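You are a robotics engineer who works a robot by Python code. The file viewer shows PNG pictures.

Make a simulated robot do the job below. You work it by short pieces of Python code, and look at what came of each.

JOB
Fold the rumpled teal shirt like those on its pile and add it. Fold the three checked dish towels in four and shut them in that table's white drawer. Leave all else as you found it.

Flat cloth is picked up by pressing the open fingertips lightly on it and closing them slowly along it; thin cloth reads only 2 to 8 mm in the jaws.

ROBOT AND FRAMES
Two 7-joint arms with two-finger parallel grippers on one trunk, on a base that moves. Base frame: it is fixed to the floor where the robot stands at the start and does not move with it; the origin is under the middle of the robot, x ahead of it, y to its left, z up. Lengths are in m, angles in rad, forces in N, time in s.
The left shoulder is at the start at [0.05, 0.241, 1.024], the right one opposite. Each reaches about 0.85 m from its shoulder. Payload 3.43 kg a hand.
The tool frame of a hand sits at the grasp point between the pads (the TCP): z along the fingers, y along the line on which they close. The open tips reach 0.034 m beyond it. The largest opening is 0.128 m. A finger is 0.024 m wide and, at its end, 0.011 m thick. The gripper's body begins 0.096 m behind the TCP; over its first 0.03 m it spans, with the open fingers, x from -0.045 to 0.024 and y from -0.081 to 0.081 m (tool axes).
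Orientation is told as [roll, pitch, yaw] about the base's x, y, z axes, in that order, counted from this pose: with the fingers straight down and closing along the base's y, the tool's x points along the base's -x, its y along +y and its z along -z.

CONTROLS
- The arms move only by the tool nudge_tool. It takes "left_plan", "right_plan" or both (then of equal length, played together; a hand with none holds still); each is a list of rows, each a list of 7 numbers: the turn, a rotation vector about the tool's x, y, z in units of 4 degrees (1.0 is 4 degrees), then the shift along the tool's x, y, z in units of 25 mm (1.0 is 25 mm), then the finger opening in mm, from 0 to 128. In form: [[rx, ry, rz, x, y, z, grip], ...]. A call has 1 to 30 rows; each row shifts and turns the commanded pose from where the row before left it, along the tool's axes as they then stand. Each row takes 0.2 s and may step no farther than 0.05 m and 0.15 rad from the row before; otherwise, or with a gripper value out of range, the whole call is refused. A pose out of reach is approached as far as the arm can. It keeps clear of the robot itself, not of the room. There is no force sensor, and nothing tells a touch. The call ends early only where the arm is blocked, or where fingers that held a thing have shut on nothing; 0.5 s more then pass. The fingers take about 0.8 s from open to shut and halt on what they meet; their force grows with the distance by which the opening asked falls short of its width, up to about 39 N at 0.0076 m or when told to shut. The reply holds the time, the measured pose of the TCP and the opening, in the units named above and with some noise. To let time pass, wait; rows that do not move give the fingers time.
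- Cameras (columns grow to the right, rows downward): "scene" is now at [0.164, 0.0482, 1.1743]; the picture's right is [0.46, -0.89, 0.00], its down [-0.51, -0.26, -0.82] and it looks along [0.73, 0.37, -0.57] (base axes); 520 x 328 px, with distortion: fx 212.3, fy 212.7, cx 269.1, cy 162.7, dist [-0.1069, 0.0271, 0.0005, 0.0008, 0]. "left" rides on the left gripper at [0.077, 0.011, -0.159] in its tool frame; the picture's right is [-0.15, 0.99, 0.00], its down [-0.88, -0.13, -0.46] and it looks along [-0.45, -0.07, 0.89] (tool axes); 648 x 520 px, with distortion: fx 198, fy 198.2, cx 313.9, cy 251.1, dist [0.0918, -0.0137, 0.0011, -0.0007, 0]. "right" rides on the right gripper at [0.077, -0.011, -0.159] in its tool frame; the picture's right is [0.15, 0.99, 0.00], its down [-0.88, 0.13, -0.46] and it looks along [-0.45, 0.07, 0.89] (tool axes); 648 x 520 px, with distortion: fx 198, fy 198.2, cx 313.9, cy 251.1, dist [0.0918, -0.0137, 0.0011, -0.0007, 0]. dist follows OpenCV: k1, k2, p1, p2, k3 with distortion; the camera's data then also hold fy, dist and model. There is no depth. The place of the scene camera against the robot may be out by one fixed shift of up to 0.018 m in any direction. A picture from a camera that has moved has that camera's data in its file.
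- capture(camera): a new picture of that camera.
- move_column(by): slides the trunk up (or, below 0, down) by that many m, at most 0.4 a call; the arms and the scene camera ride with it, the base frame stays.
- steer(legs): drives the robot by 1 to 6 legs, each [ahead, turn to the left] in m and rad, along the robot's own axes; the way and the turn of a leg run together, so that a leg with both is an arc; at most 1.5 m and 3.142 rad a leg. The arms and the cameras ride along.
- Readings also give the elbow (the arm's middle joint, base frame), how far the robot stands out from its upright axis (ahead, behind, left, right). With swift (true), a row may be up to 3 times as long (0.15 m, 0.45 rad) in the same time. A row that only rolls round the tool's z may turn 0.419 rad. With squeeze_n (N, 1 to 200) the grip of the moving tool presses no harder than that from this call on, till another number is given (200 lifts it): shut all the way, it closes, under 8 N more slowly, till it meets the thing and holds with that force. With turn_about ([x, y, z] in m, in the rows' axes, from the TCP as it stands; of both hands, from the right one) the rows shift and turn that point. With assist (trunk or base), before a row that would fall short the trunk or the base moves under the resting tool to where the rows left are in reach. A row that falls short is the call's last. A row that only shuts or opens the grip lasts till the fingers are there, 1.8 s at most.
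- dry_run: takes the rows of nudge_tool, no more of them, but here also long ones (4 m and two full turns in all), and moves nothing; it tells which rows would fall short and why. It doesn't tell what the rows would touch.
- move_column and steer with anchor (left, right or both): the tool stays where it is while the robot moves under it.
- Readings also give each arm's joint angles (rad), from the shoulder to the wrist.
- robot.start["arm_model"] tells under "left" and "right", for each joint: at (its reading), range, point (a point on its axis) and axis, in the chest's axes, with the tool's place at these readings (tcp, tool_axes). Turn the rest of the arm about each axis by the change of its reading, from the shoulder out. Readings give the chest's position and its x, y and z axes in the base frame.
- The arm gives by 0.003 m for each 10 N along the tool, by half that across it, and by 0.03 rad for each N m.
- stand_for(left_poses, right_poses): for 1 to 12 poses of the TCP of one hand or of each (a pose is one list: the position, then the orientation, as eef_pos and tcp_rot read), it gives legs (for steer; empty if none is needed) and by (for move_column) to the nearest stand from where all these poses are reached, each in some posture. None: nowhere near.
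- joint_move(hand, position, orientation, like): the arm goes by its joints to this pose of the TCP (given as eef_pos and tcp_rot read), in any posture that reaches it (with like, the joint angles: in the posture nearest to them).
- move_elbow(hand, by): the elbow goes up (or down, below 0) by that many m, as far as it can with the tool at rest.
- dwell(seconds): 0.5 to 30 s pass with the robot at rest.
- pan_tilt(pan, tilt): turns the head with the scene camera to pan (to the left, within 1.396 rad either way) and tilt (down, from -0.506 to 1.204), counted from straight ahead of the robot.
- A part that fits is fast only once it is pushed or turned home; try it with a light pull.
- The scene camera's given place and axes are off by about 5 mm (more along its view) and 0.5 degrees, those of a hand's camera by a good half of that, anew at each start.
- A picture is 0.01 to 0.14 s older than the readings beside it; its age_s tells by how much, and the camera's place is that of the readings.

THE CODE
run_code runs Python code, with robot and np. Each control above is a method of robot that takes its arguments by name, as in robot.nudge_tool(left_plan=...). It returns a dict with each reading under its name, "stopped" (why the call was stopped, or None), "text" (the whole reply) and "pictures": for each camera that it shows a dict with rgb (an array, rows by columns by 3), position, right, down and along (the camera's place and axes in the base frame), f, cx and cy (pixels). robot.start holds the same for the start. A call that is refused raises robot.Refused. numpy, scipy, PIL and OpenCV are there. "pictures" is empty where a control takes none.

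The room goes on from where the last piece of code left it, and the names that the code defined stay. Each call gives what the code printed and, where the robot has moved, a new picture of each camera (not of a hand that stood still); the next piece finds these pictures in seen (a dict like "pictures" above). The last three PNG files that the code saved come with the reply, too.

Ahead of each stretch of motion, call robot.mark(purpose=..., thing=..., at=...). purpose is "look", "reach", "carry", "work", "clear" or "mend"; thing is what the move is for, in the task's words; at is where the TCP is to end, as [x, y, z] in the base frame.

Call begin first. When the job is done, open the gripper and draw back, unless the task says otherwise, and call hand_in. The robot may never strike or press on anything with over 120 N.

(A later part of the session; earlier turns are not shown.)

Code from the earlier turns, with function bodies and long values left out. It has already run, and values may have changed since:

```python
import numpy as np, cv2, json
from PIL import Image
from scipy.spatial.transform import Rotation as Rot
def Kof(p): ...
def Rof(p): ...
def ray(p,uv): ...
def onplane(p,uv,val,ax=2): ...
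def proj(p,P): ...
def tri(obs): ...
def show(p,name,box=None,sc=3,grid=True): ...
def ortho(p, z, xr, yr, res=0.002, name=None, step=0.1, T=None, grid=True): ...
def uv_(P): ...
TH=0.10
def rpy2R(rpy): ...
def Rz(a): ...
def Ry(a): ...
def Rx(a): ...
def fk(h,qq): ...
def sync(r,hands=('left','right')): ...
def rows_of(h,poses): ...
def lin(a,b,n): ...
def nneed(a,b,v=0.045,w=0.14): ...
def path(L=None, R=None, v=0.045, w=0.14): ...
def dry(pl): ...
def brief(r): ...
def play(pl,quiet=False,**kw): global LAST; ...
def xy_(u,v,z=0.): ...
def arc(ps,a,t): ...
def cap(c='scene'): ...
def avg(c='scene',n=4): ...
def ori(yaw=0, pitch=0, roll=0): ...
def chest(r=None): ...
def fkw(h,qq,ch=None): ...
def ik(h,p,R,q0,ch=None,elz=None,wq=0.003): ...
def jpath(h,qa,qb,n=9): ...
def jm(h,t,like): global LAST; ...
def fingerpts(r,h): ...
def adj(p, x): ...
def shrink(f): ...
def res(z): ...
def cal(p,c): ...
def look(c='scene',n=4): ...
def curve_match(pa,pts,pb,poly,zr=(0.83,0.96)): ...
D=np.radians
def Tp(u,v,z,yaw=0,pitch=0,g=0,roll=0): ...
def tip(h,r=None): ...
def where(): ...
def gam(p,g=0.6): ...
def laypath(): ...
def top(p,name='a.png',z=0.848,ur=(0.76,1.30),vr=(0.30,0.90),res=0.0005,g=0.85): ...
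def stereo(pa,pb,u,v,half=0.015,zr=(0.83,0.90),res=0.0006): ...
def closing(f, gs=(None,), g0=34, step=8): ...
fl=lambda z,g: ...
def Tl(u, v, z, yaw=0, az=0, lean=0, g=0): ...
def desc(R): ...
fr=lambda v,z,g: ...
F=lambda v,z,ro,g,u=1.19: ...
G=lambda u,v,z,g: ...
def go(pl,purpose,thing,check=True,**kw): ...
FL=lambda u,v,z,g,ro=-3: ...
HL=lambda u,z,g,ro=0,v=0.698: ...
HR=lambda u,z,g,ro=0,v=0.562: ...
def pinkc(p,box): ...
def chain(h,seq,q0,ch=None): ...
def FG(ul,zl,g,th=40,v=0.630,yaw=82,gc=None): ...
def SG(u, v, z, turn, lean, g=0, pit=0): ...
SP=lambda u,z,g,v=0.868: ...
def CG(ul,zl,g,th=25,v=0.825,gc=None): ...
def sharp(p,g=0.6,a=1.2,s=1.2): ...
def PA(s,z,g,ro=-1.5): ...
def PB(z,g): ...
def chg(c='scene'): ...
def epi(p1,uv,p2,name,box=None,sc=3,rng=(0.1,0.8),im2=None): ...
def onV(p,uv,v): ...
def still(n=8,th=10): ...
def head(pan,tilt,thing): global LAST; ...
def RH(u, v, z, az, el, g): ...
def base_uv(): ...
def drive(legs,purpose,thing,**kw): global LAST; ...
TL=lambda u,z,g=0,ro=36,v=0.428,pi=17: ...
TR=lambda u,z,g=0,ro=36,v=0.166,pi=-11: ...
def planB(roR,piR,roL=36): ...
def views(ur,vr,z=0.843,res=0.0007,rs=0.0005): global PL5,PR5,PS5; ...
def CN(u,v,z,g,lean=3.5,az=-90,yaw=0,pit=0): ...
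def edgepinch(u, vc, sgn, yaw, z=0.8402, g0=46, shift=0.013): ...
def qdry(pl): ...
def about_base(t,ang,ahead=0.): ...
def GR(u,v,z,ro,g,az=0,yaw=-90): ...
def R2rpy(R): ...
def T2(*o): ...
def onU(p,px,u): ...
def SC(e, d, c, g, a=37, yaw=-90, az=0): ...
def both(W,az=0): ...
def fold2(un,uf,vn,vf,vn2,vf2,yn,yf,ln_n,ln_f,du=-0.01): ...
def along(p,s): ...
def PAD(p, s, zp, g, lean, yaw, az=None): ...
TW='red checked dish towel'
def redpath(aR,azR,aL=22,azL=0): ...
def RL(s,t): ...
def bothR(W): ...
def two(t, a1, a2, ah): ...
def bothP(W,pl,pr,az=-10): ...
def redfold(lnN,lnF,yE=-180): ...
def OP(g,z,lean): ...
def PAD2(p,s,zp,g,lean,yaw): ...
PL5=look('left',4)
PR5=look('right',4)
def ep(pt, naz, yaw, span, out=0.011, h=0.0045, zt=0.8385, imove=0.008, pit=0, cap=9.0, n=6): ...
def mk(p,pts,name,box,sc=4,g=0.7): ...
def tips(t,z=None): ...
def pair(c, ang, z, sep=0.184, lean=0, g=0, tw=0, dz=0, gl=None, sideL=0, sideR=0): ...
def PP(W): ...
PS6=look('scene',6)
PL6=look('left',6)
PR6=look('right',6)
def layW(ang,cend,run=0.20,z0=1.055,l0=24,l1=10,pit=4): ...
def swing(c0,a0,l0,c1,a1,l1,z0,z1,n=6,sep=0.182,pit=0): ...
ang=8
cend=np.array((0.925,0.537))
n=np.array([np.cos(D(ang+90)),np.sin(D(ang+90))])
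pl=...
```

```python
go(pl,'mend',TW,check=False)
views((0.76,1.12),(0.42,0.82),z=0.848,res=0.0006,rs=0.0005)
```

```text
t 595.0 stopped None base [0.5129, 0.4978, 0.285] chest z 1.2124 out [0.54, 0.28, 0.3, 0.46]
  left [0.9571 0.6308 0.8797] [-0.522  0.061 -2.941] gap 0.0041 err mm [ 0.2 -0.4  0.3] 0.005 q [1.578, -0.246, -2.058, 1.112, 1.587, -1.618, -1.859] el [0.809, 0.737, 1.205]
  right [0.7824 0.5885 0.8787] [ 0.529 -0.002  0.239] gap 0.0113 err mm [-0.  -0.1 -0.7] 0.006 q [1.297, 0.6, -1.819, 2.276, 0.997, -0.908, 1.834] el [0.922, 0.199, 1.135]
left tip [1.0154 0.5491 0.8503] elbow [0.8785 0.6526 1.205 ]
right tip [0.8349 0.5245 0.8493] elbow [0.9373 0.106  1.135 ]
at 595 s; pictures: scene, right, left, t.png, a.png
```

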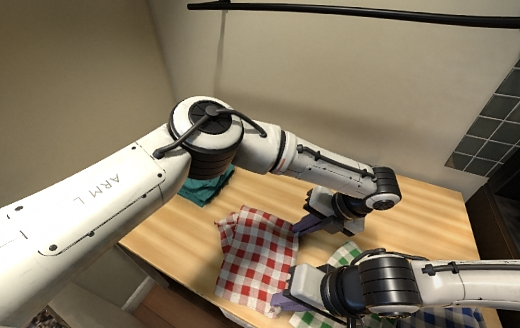

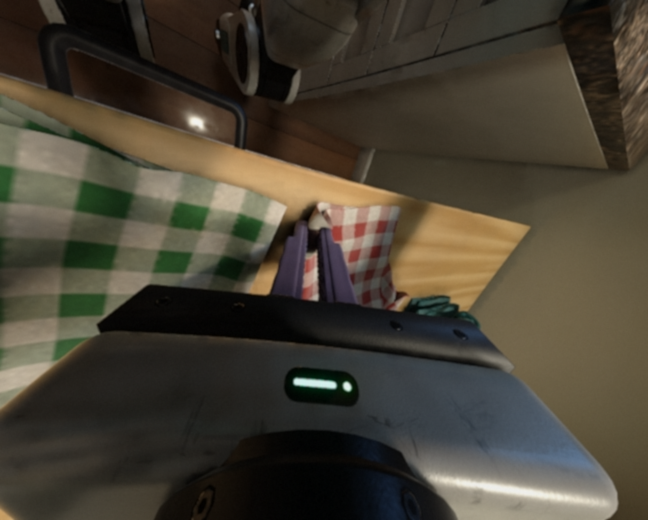

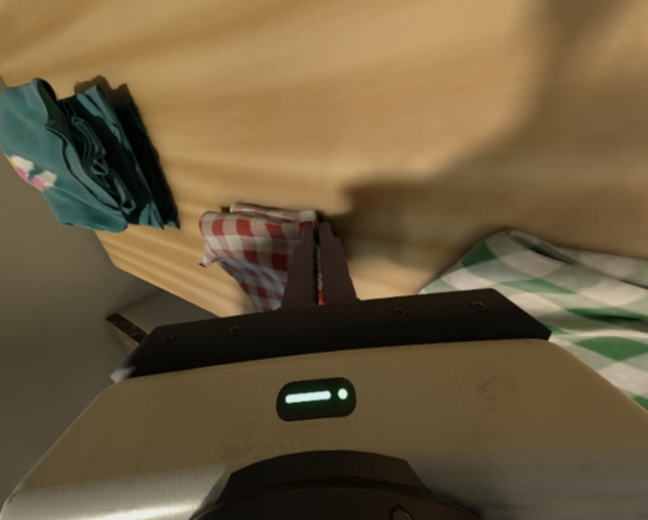

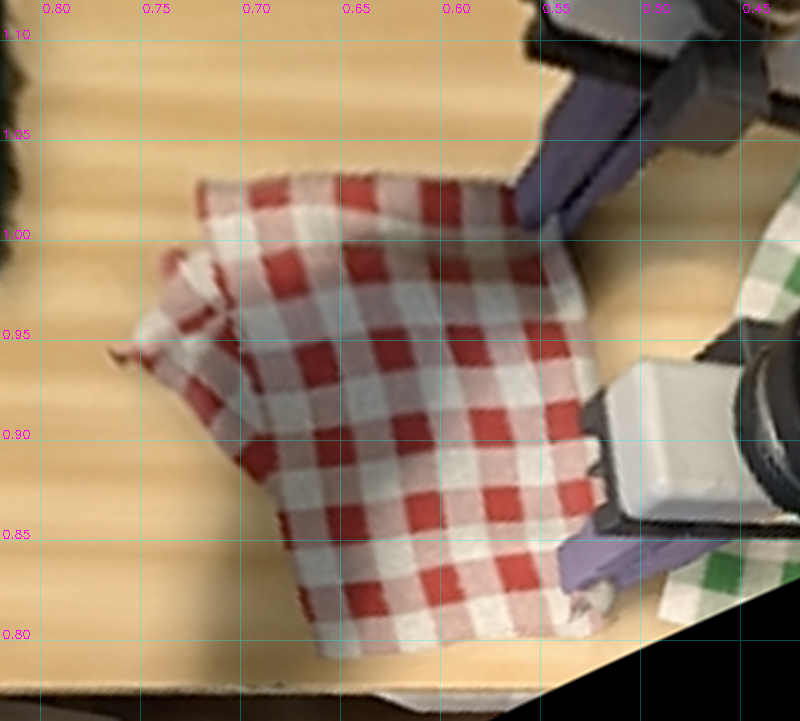

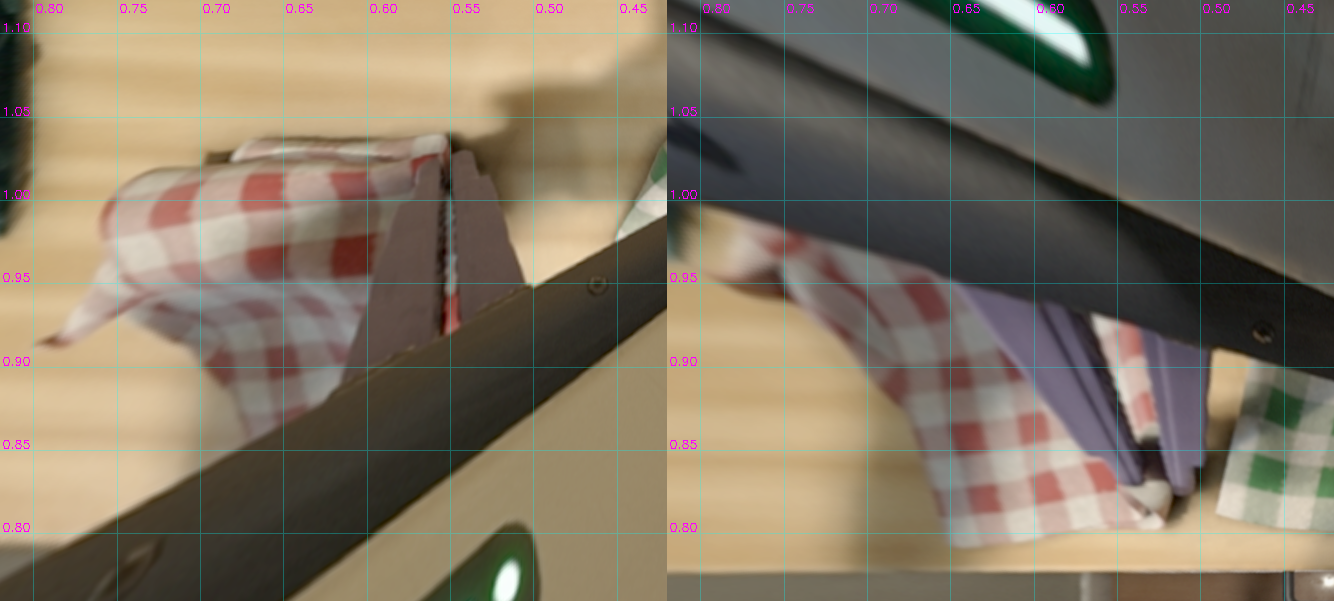

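```python
rel=[pair(cend-n*0.001,8,0.856,0.182,30,g=26,sideL=4),pair(cend-n*0.022,8,0.895,0.182,26,g=34,sideL=4)]
mid=[pair((0.965,0.575),45,0.955,0.19,8,g=50)]
for sep,sl,sr in ((0.11,0,10),(0.11,-4,12),(0.11,-6,16),(0.11,-8,20),(0.10,-8,20),(0.12,-4,12),(0.12,-2,8),(0.13,0,8)):
    W=rel+mid+[pair((1.03,0.62),90,0.93,sep+0.02,3,g=56,sideL=sl,sideR=sr),pair((1.03,0.62),90,0.843,sep,5,g=56,sideL=sl,sideR=sr)]
    pl=path(**PP(W),v=0.15,w=0.4);print(sep,sl,sr,len(pl['left']),qdry(pl)[:260])
```

```text
0.11 0 10 7 every row is in reach
0.11 -4 12 7 every row is in reach
0.11 -6 16 8 every row is in reach
0.11 -8 20 8 every row is in reach
0.1 -8 20 8 every row is in reach
0.12 -4 12 7 every row is in reach
0.12 -2 8 7 every row is in reach
0.13 0 8 7 every row is in reach
at 595 s; pictures: scene
```

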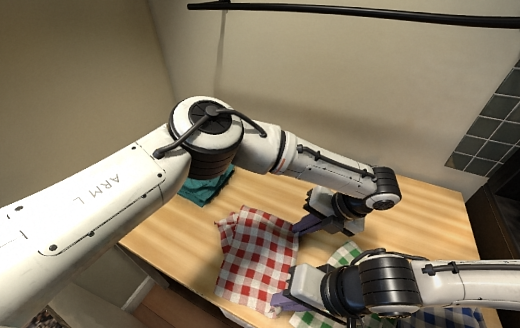

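```python
for sep,sl,sr in ((0.07,0,0),(0.11,0,0),(0.13,0,0),(0.15,0,0),(0.11,0,6),(0.10,0,10),(0.09,0,14)):
    W=rel+mid+[pair((1.03,0.62),90,0.93,0.17,3,g=56,sideL=sl,sideR=sr),pair((1.03,0.62),90,0.843,sep,5,g=56,sideL=sl,sideR=sr)]
    pl=path(**PP(W),v=0.15,w=0.4);print(sep,sl,sr,len(pl['left']),qdry(pl)[:300])
w=pair((1.03,0.62),90,0.843,0.11,5,g=56,sideL=-4,sideR=12)
print([(Rz(-TH)@x[1]).round(2) for x in w])
```

```text
0.07 0 0 7 left hand would fall short: row 7 (row 7: the arm would meet the other arm; short by 0.004 m and 0.0 rad; another posture of the arm reaches the last pose; with assist the robot looks for a place from which the rows are in reach)
0.11 0 0 7 every row is in reach
0.13 0 0 7 every row is in reach
0.15 0 0 7 every row is in reach
0.11 0 6 7 every row is in reach
0.1 0 10 7 every row is in reach
0.09 0 14 8 every row is in reach
[array([[-0.01,  1.  , -0.09],
       [ 1.  ,  0.  , -0.07],
       [-0.07, -0.09, -0.99]]), array([[-0.02, -1.  , -0.09],
       [-0.98,  0.  ,  0.21],
       [-0.21,  0.09, -0.97]])]
at 595 s; pictures: scene
```

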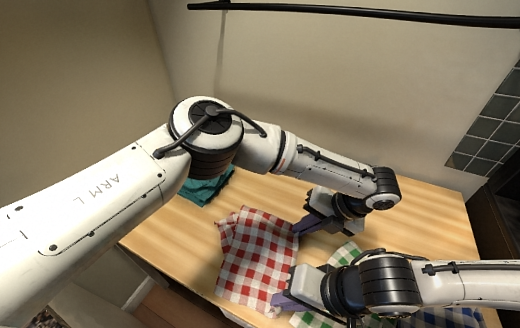

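```python
for sep,sl,sr in ((0.11,0,0),(0.13,0,0),(0.15,0,0),(0.11,0,6),(0.11,0,10),(0.11,-4,12),(0.11,-6,16),(0.10,-6,16)):
    W=rel+mid+[pair((1.03,0.62),90,0.93,0.17,3,g=56,sideL=sl,sideR=sr)]+[pair((1.03,0.62),90,z,sep,5,g=56,sideL=sl,sideR=sr) for z in (0.86,0.85,0.843,0.843)]
    pl=path(**PP(W),v=0.15,w=0.4);print(sep,sl,sr,len(pl['left']),qdry(pl)[:330])
```

```text
0.11 0 0 10 every row is in reach
0.13 0 0 10 every row is in reach
0.15 0 0 10 every row is in reach
0.11 0 6 10 every row is in reach
0.11 0 10 10 every row is in reach
0.11 -4 12 10 every row is in reach
0.11 -6 16 11 every row is in reach
0.1 -6 16 11 every row is in reach
at 595 s; pictures: scene
```

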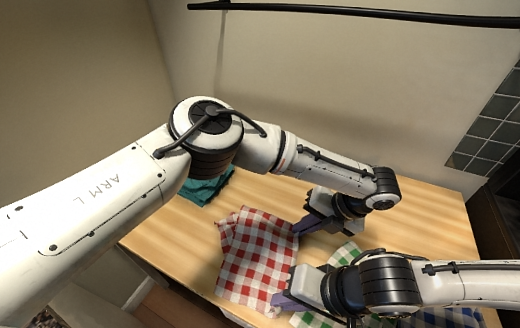

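```python
W=rel+mid+[pair((1.03,0.62),90,0.925,0.13,3,g=56,sideL=-3,sideR=10)]
pl=path(**PP(W),v=[0.01,0.025,0.04,0.04],w=0.145)
go(pl,'mend',TW)
views((0.76,1.12),(0.46,0.82),z=0.85,res=0.0005,rs=0.0005)
a=mk(PL5,[],None,(200,130,440,330));b=mk(PR5,[],None,(200,130,440,330))
Image.fromarray(np.hstack([a,b])).save('b.png')
```

```text
DRY 15 every row is in reach
t 598.5 stopped None base [0.5129, 0.4978, 0.285] chest z 1.2126 out [0.58, 0.28, 0.46, 0.36]
  left [0.9584 0.7866 0.9591] [-0.051 -0.058 -1.466] gap 0.0545 err mm [0.3 0.2 0.2] 0.006 q [1.738, 0.546, -1.876, 1.496, 1.81, -1.365, -0.855] el [0.719, 0.959, 1.252]
  right [0.972  0.6492 0.9585] [ 0.056 -0.176  1.667] gap 0.0542 err mm [ 0.2 -0.2  0.1] 0.007 q [1.571, 0.241, -1.641, 1.436, 1.67, -1.34, -0.208] el [0.941, 0.313, 1.211]
left tip [1.0304 0.685  0.9252] elbow [0.8111 0.8824 1.252 ]
right tip [1.0301 0.5549 0.9251] elbow [0.9675 0.2175 1.211 ]
at 598 s; pictures: scene, right, left, t.png, a.png, b.png
```

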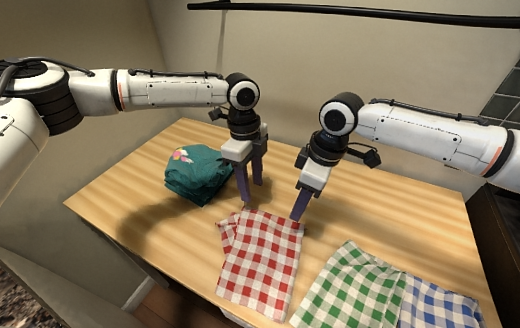

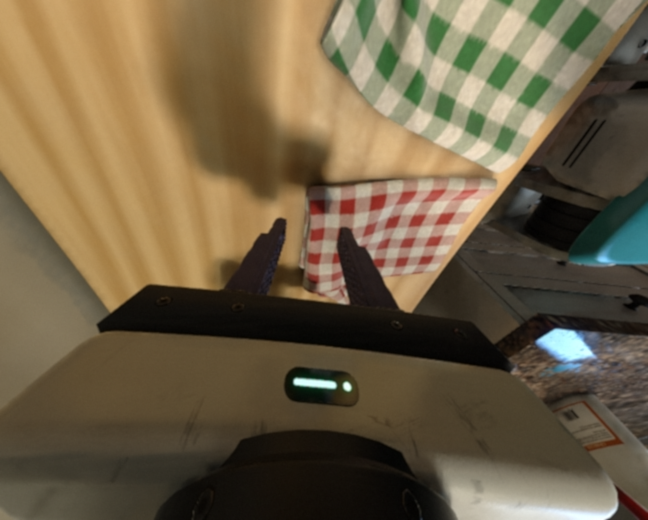

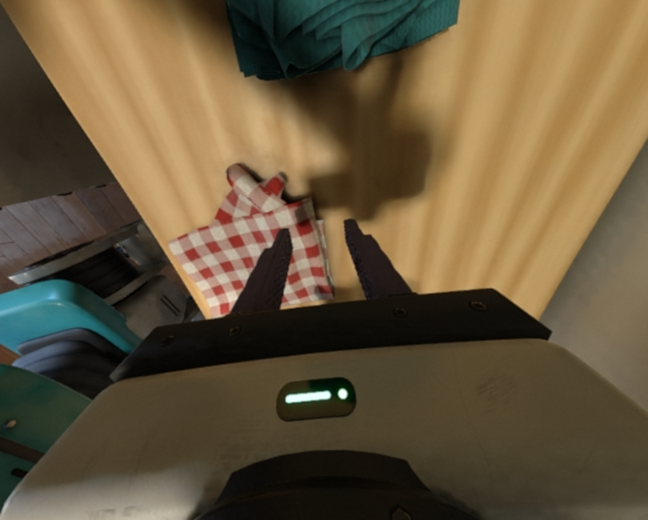

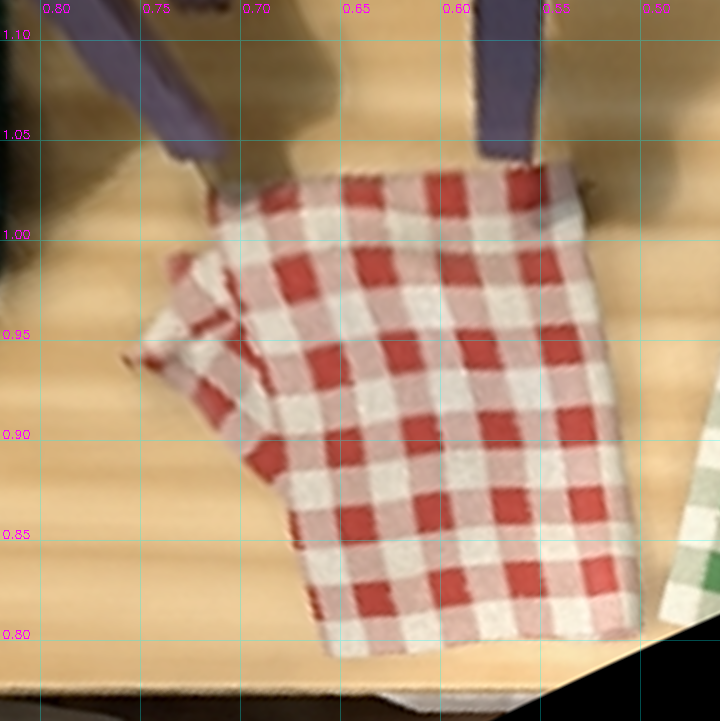

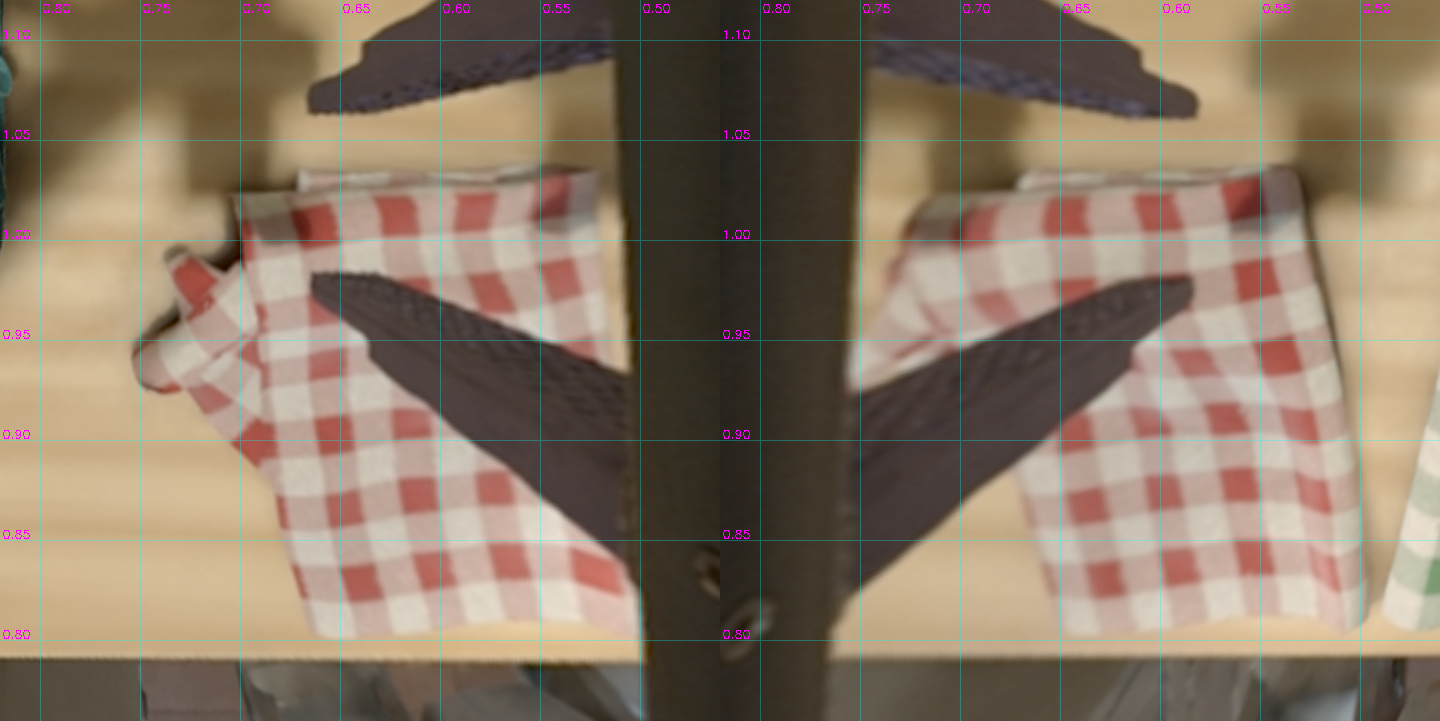

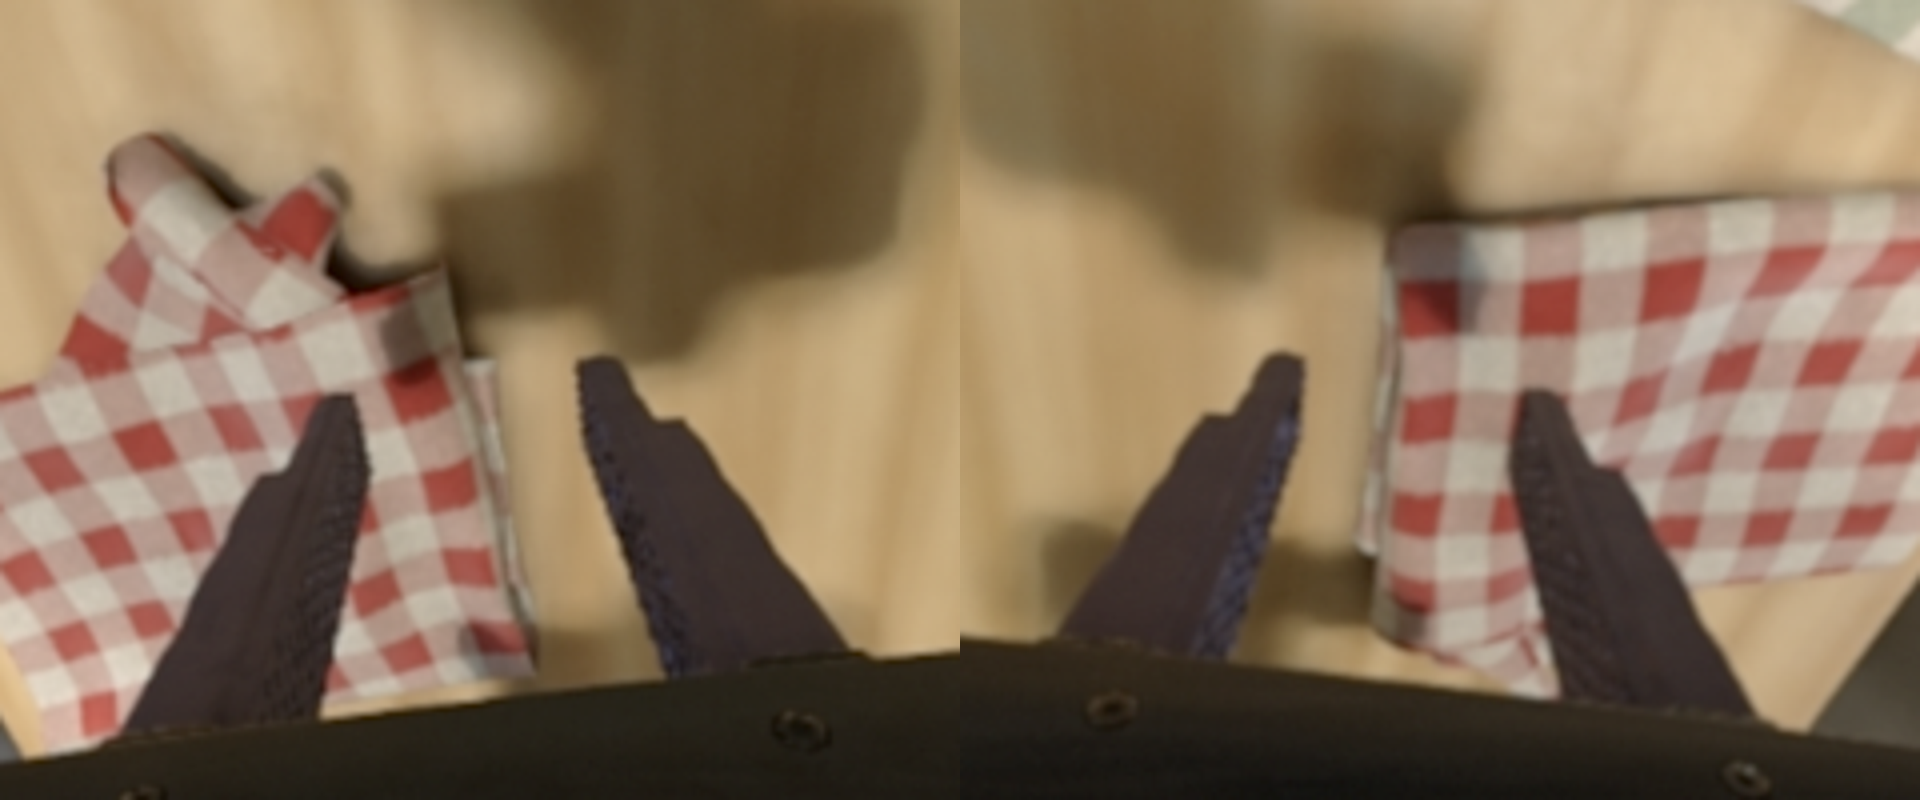

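```python
def PZ(c,z,naz,lean,yaw,g,side=0):
    # fingers lean toward naz by lean, and toward naz-90 by side
    t=Tl(c[0],c[1],z,yaw,naz,lean,g);R=t[1]
    nv=Rz(TH)@np.array([np.cos(D(naz)),np.sin(D(naz)),0]);ax=R[:,1]*np.sign(R[:,1]@nv)
    R=Rot.from_rotvec(-ax*D(side)).as_matrix()@R
    return (xy_(c[0],c[1],z)-0.034*R[:,2],R,g)
def ep2(pt,naz,yaw,span,out=0.012,h=0.0055,zt=0.8387,imove=0.,side=0,cap=12.,n=6,gend=8):
    nv=np.array([np.cos(D(naz)),np.sin(D(naz))]);pt=np.array(pt,float)
    g0=(span+out)*1000
    def P(s_in,g,dz=0.):
        ge=max(g,gend)
        t=min(cap,np.degrees(np.arcsin(min(1,h/(ge/1000+0.011)))))
        c=pt+nv*(s_in-ge/2000*np.cos(D(t)))
        z=zt+np.sin(D(t))*(ge/2000+0.008)+dz+0.010*np.sin(D(abs(side)))
        return PZ(c,z,naz,t,yaw,g,side)
    W=[P(span,g0,0.04),P(span,g0,0.02),P(span,g0)]
    for g in list(np.linspace(g0,14,n)[1:])+[0]: W.append(P(span-imove*min(1,(g0-g)/(g0-8)),g))
    return W+[W[-1]]
# edge points by triangulation (left cam, right cam)
T2((PL5,(200+497/4,130+360/4)),(PR5,(200+(1358-960)/4,130+553/4)))
T2((PL5,(200+533/4,130+672/4)),(PR5,(200+(1395-960)/4,130+235/4)))
T2((PL5,(200+445/4,130+268/4)),(PR5,(200+(1372-960)/4,130+625/4)))
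WL=ep2((1.034,0.661),180,-90,0.028,h=0.010,side=-4,cap=18)
WR=ep2((1.035,0.551),180,90,0.031,h=0.007,side=11,cap=14)
for w in (WL,WR): print([ (uv_(x[0]+0.034*x[1][:,2])[0].round(4).tolist(),round(x[2])) for x in w],(Rz(-TH)@w[-1][1][:,2]).round(2))
a=mk(PL5,tips(WL[2]),None,(240,160,380,290),6);b=mk(PR5,tips(WR[2]),None,(250,160,390,290),6)
Image.fromarray(np.hstack([a,b])).save('b.png')
pl=path(L=WL,R=WR,v=0.02);print(qdry(pl))
```

```text
[1.0346 0.6701 0.8519] [array([-1.7,  0.3]), array([-1.4, -0.2])]
[1.0352 0.5319 0.8596] [array([ 0.1, -0. ]), array([0.1, 0. ])]
[1.0233 0.7055 0.8586] [array([-1. ,  0.2]), array([-0.7, -0.1])]
[([1.0256, 0.661, 0.8849], 40), ([1.0256, 0.661, 0.8649], 40), ([1.0256, 0.661, 0.8449], 40), ([1.023, 0.661, 0.8449], 35), ([1.0203, 0.661, 0.845], 30), ([1.0177, 0.661, 0.8451], 24), ([1.0151, 0.661, 0.8448], 19), ([1.0127, 0.661, 0.844], 14), ([1.0098, 0.661, 0.8431], 0), ([1.0098, 0.661, 0.8431], 0)] [-0.31 -0.07 -0.95]
[([1.0253, 0.551, 0.8844], 43), ([1.0253, 0.551, 0.8644], 43), ([1.0253, 0.551, 0.8444], 43), ([1.0224, 0.551, 0.8445], 37), ([1.0195, 0.551, 0.8445], 31), ([1.0166, 0.551, 0.8446], 26), ([1.0136, 0.551, 0.8447], 20), ([1.0108, 0.551, 0.8442], 14), ([1.0079, 0.551, 0.8435], 0), ([1.0079, 0.551, 0.8435], 0)] [-0.24  0.19 -0.95]
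every row is in reach
at 598 s; pictures: scene, b.png
```

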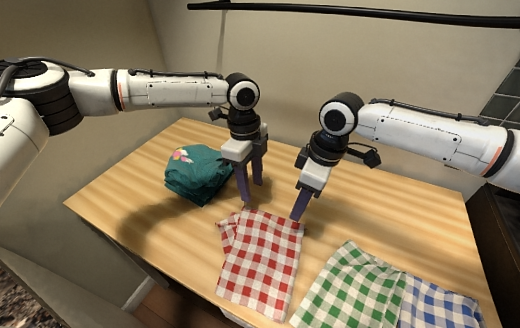

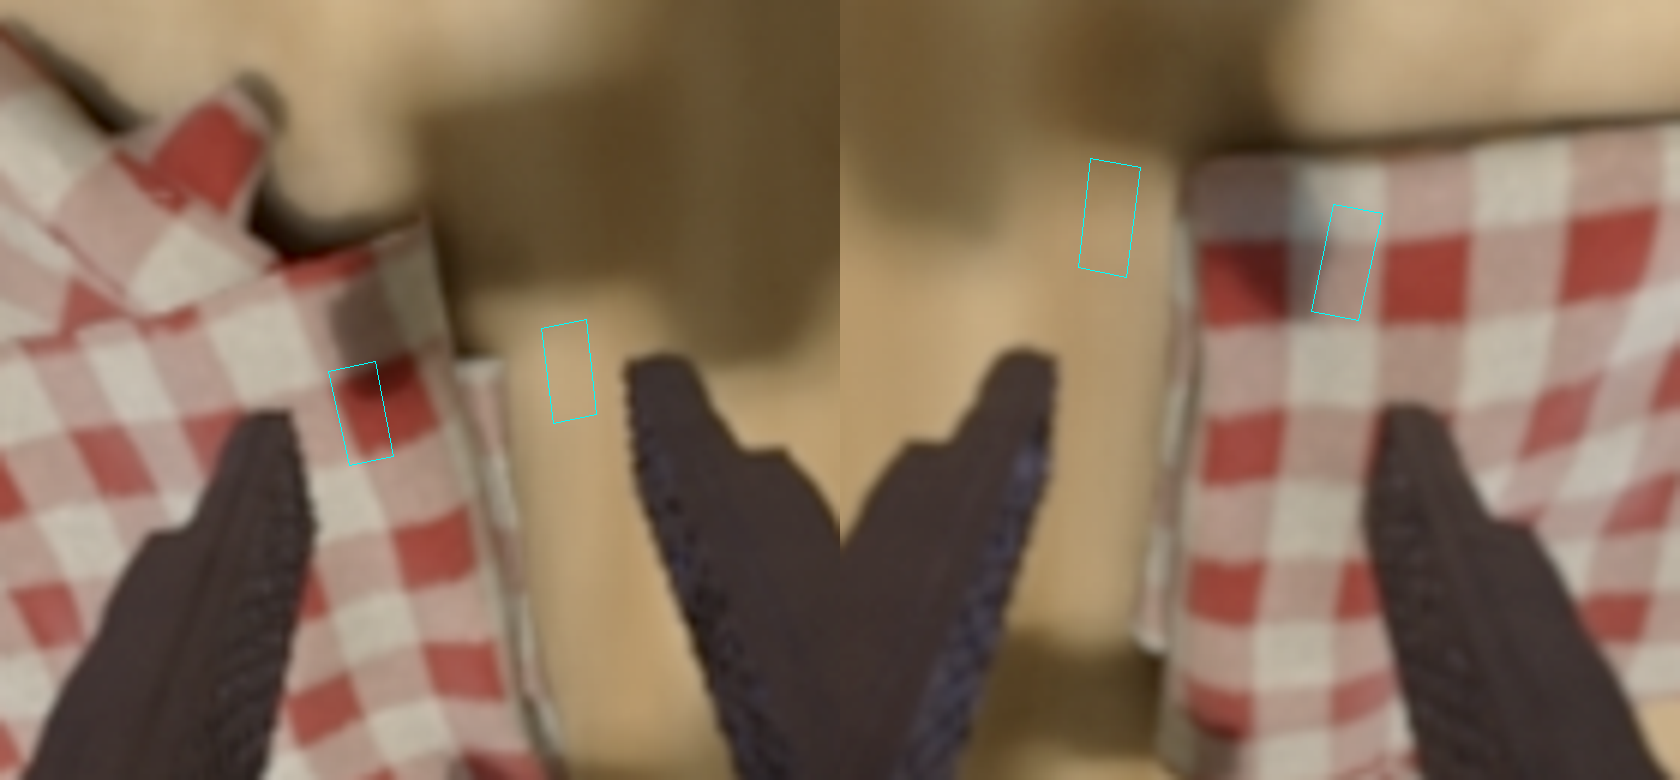

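```python
WL=ep2((1.0345,0.657),180,-90,0.030,h=0.010,side=-4,cap=18)
WR=ep2((1.035,0.549),180,90,0.032,h=0.007,side=11,cap=14)
pl=path(L=WL,R=WR,v=[0.03,0.02,0.012]+[0.02]*7)
go(pl,'mend',TW)
PL6=look('left',3);PR6=look('right',3)
a=mk(PL6,[],None,(240,160,380,290),6);b=mk(PR6,[],None,(250,160,390,290),6)
Image.fromarray(np.hstack([a,b])).save('b.png')
```

```text
DRY 13 every row is in reach
t 601.6 stopped None base [0.5129, 0.4978, 0.285] chest z 1.2124 out [0.62, 0.28, 0.4, 0.35]
  left [0.9484 0.7575 0.8774] [-0.309 -0.072 -1.445] gap 0.0081 err mm [ 0.5 -0.3  2. ] 0.009 q [1.531, 0.339, -1.892, 1.155, 1.916, -1.463, -0.984] el [0.761, 0.908, 1.194]
  right [0.9572 0.6413 0.8777] [ 0.251 -0.19   1.627] gap 0.0043 err mm [1.5 0.2 1.8] 0.006 q [1.389, 0.222, -1.656, 1.276, 1.74, -1.299, -0.363] el [0.936, 0.317, 1.156]
left tip [1.009  0.6564 0.8451] elbow [0.8478 0.8275 1.194 ]
right tip [1.0083 0.5491 0.8454] elbow [0.963 0.222 1.156]
at 602 s; pictures: scene, right, left, b.png
```

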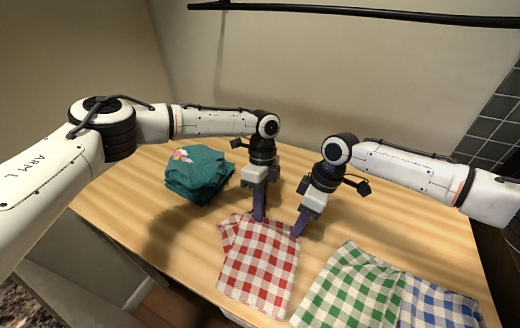

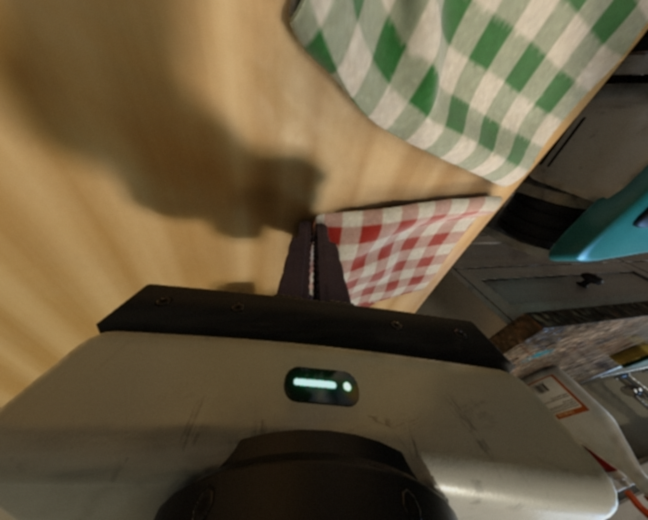

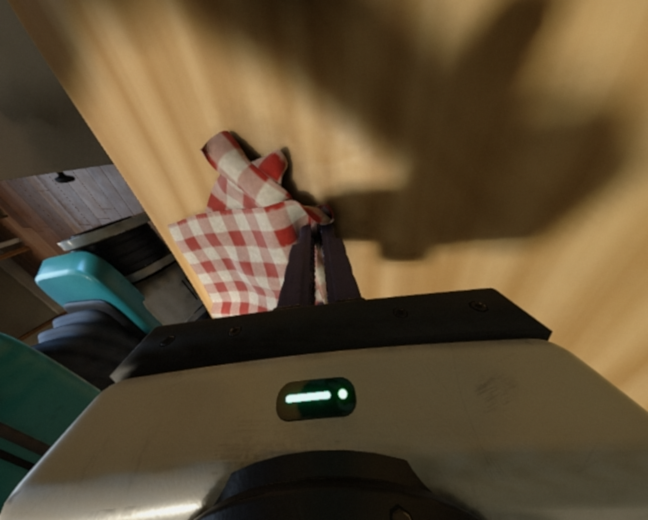

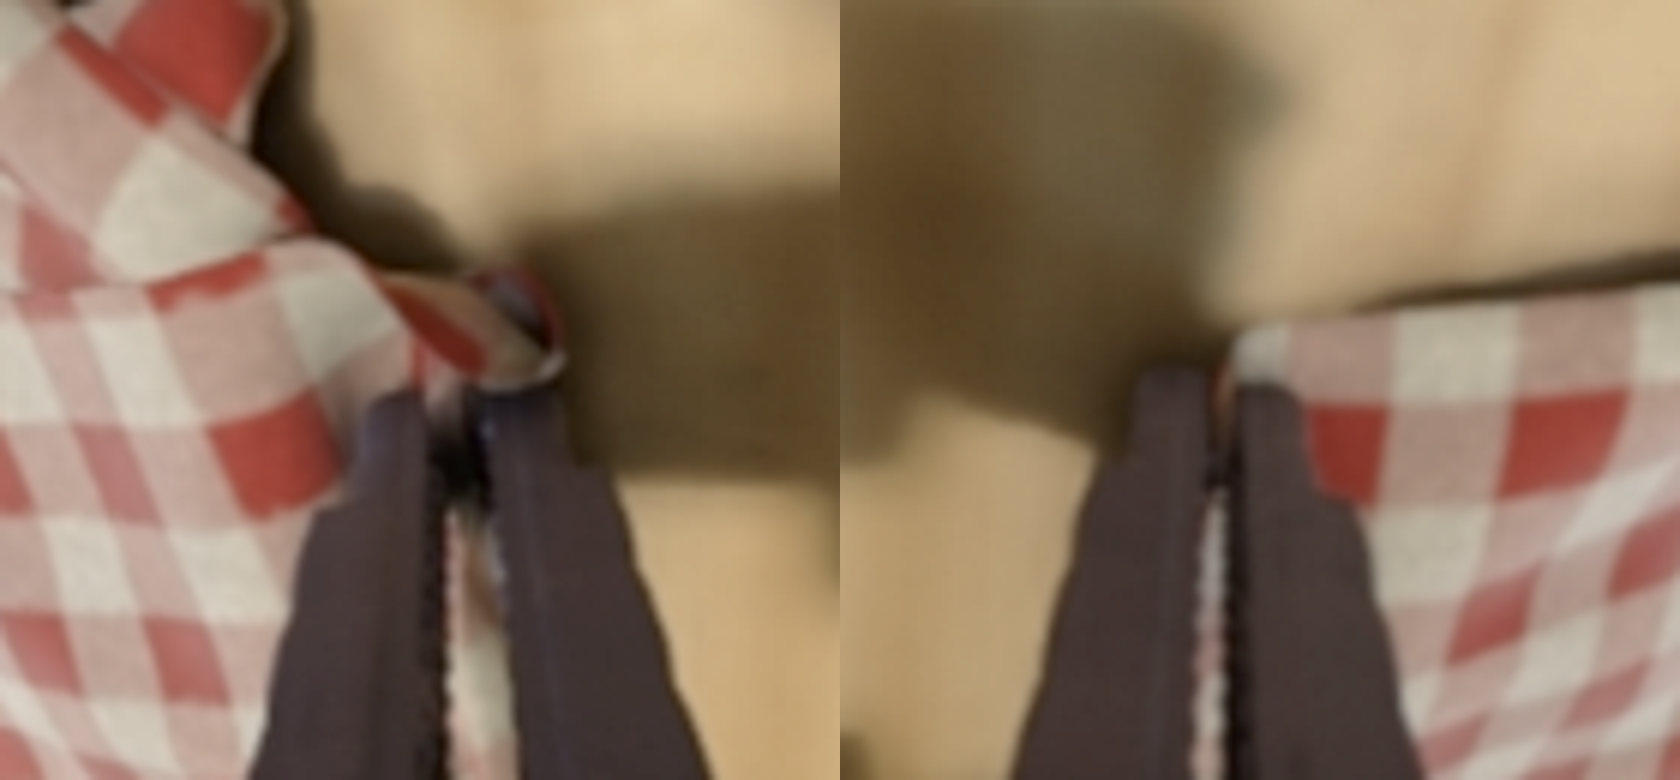

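```python
def duo(cl,cr,zl,zr,lean,sl,sr,g=0,naz=180):
    return [PZ(cl,zl,naz,lean,naz-270,g,sl),PZ(cr,zr,naz,lean,naz-90,g,sr)]
W=[duo((1.008,0.6565),(1.008,0.5495),0.858,0.858,15,-4,11),duo((1.0,0.6565),(1.0,0.5495),0.91,0.91,12,-4,11)]
go(path(**PP(W),v=[0.01,0.026]),'mend',TW)
PL6=look('left',3);PR6=look('right',3)
a=mk(PL6,[],None,(220,140,380,290),6);b=mk(PR6,[],None,(270,140,430,290),6)
Image.fromarray(np.hstack([a,b])).save('b.png')
```

```text
DRY 5 every row is in reach
t 603.1 stopped None base [0.5129, 0.4978, 0.285] chest z 1.2136 out [0.58, 0.28, 0.43, 0.36]
  left [0.9369 0.7566 0.9441] [-0.213 -0.07  -1.452] gap 0.0032 err mm [0.7 0.5 0.9] 0.005 q [1.679, 0.461, -1.864, 1.417, 1.906, -1.456, -0.848] el [0.738, 0.939, 1.239]
  right [0.948  0.6408 0.9428] [ 0.211 -0.187  1.632] gap 0.0038 err mm [ 0.3 -0.   0.2] 0.003 q [1.494, 0.26, -1.602, 1.415, 1.751, -1.372, -0.243] el [0.941, 0.307, 1.189]
left tip [1.0006 0.6568 0.9109] elbow [0.8281 0.8606 1.239 ]
right tip [1.0004 0.5494 0.9101] elbow [0.9669 0.2115 1.189 ]
at 603 s; pictures: scene, right, left, b.png
```

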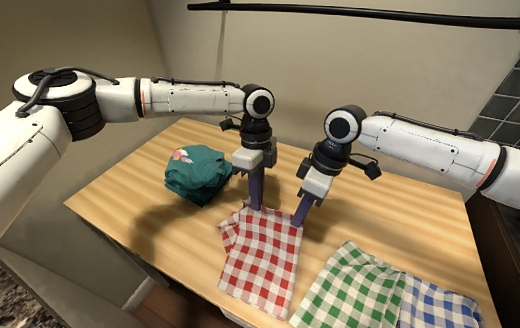

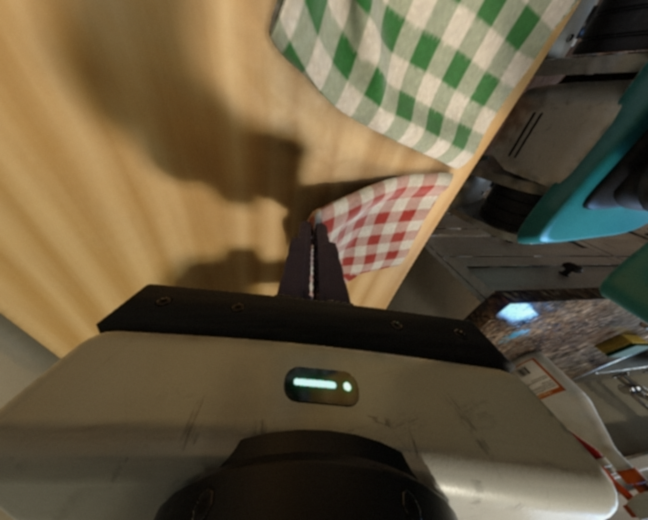

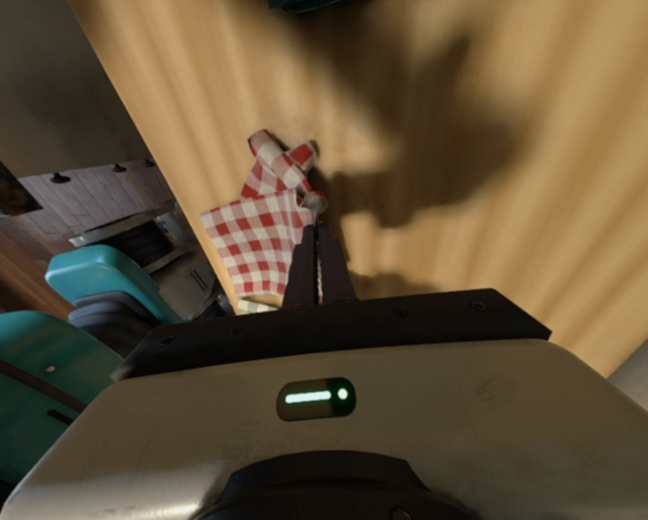

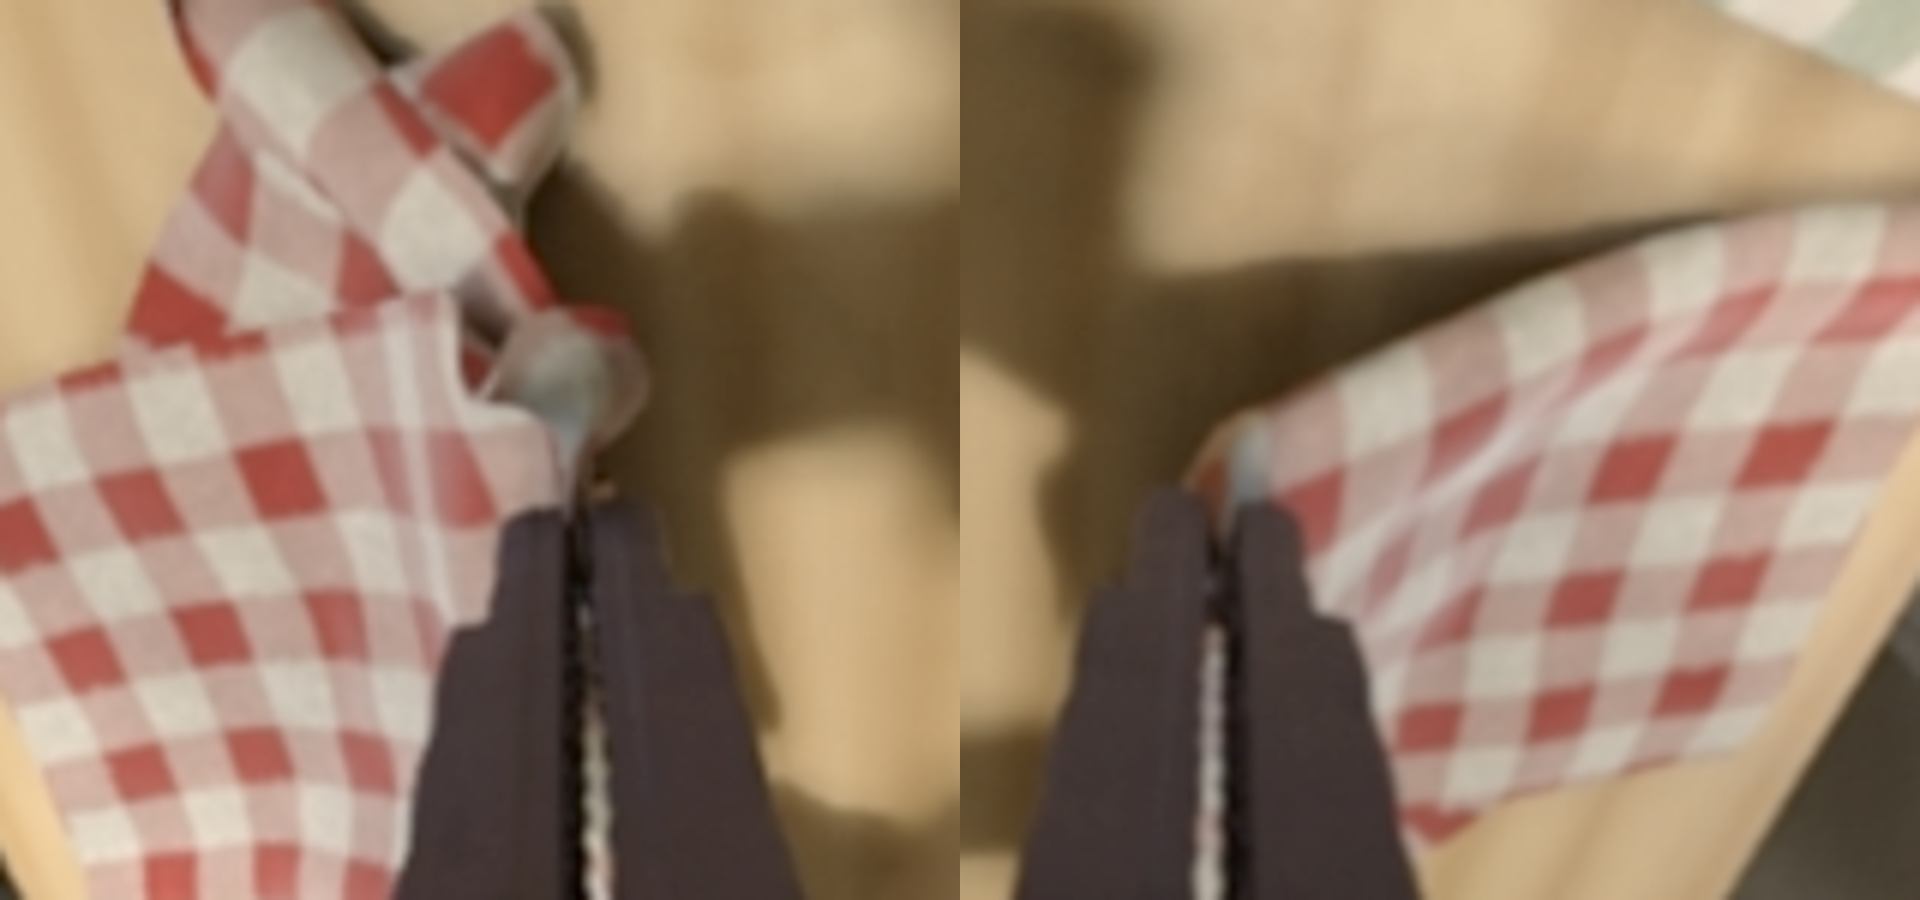

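```python
W=[duo((1.0,0.657),(1.0,0.551),1.0,0.995,6,-4,11),duo((1.03,0.666),(1.03,0.563),1.115,1.095,0,-1,13)]
go(path(**PP(W),v=[0.032,0.032]),'mend',TW)
PS6=look('scene',4);PL6=look('left',3);PR6=look('right',3)
show(gam(PS6,0.8),'s.png',(200,100,360,260),6)
a=mk(PL6,[],None,(240,150,380,290),6);b=mk(PR6,[],None,(250,150,390,290),6)
Image.fromarray(np.hstack([a,b])).save('b.png')
```

```text
DRY 7 every row is in reach
t 605.1 stopped None base [0.5129, 0.4978, 0.285] chest z 1.2116 out [0.57, 0.28, 0.43, 0.36]
  left [0.9584 0.7669 1.1497] [ 0.    -0.017 -1.471] gap 0.0032 err mm [0.1 0.8 0.7] 0.000 q [2.042, 0.471, -1.726, 1.4, 1.984, -1.693, -0.829] el [0.709, 0.933, 1.338]
  right [0.9691 0.6555 1.1294] [ 0.    -0.227  1.672] gap 0.0038 err mm [-0.3  0.1  1.3] 0.001 q [1.831, 0.232, -1.457, 1.398, 1.838, -1.559, -0.182] el [0.931, 0.313, 1.293]
left tip [1.0302 0.6668 1.1157] elbow [0.7986 0.8576 1.338 ]
right tip [1.0297 0.5631 1.0963] elbow [0.9576 0.2185 1.293 ]
at 608 s; pictures: scene, right, left, s.png, b.png
```

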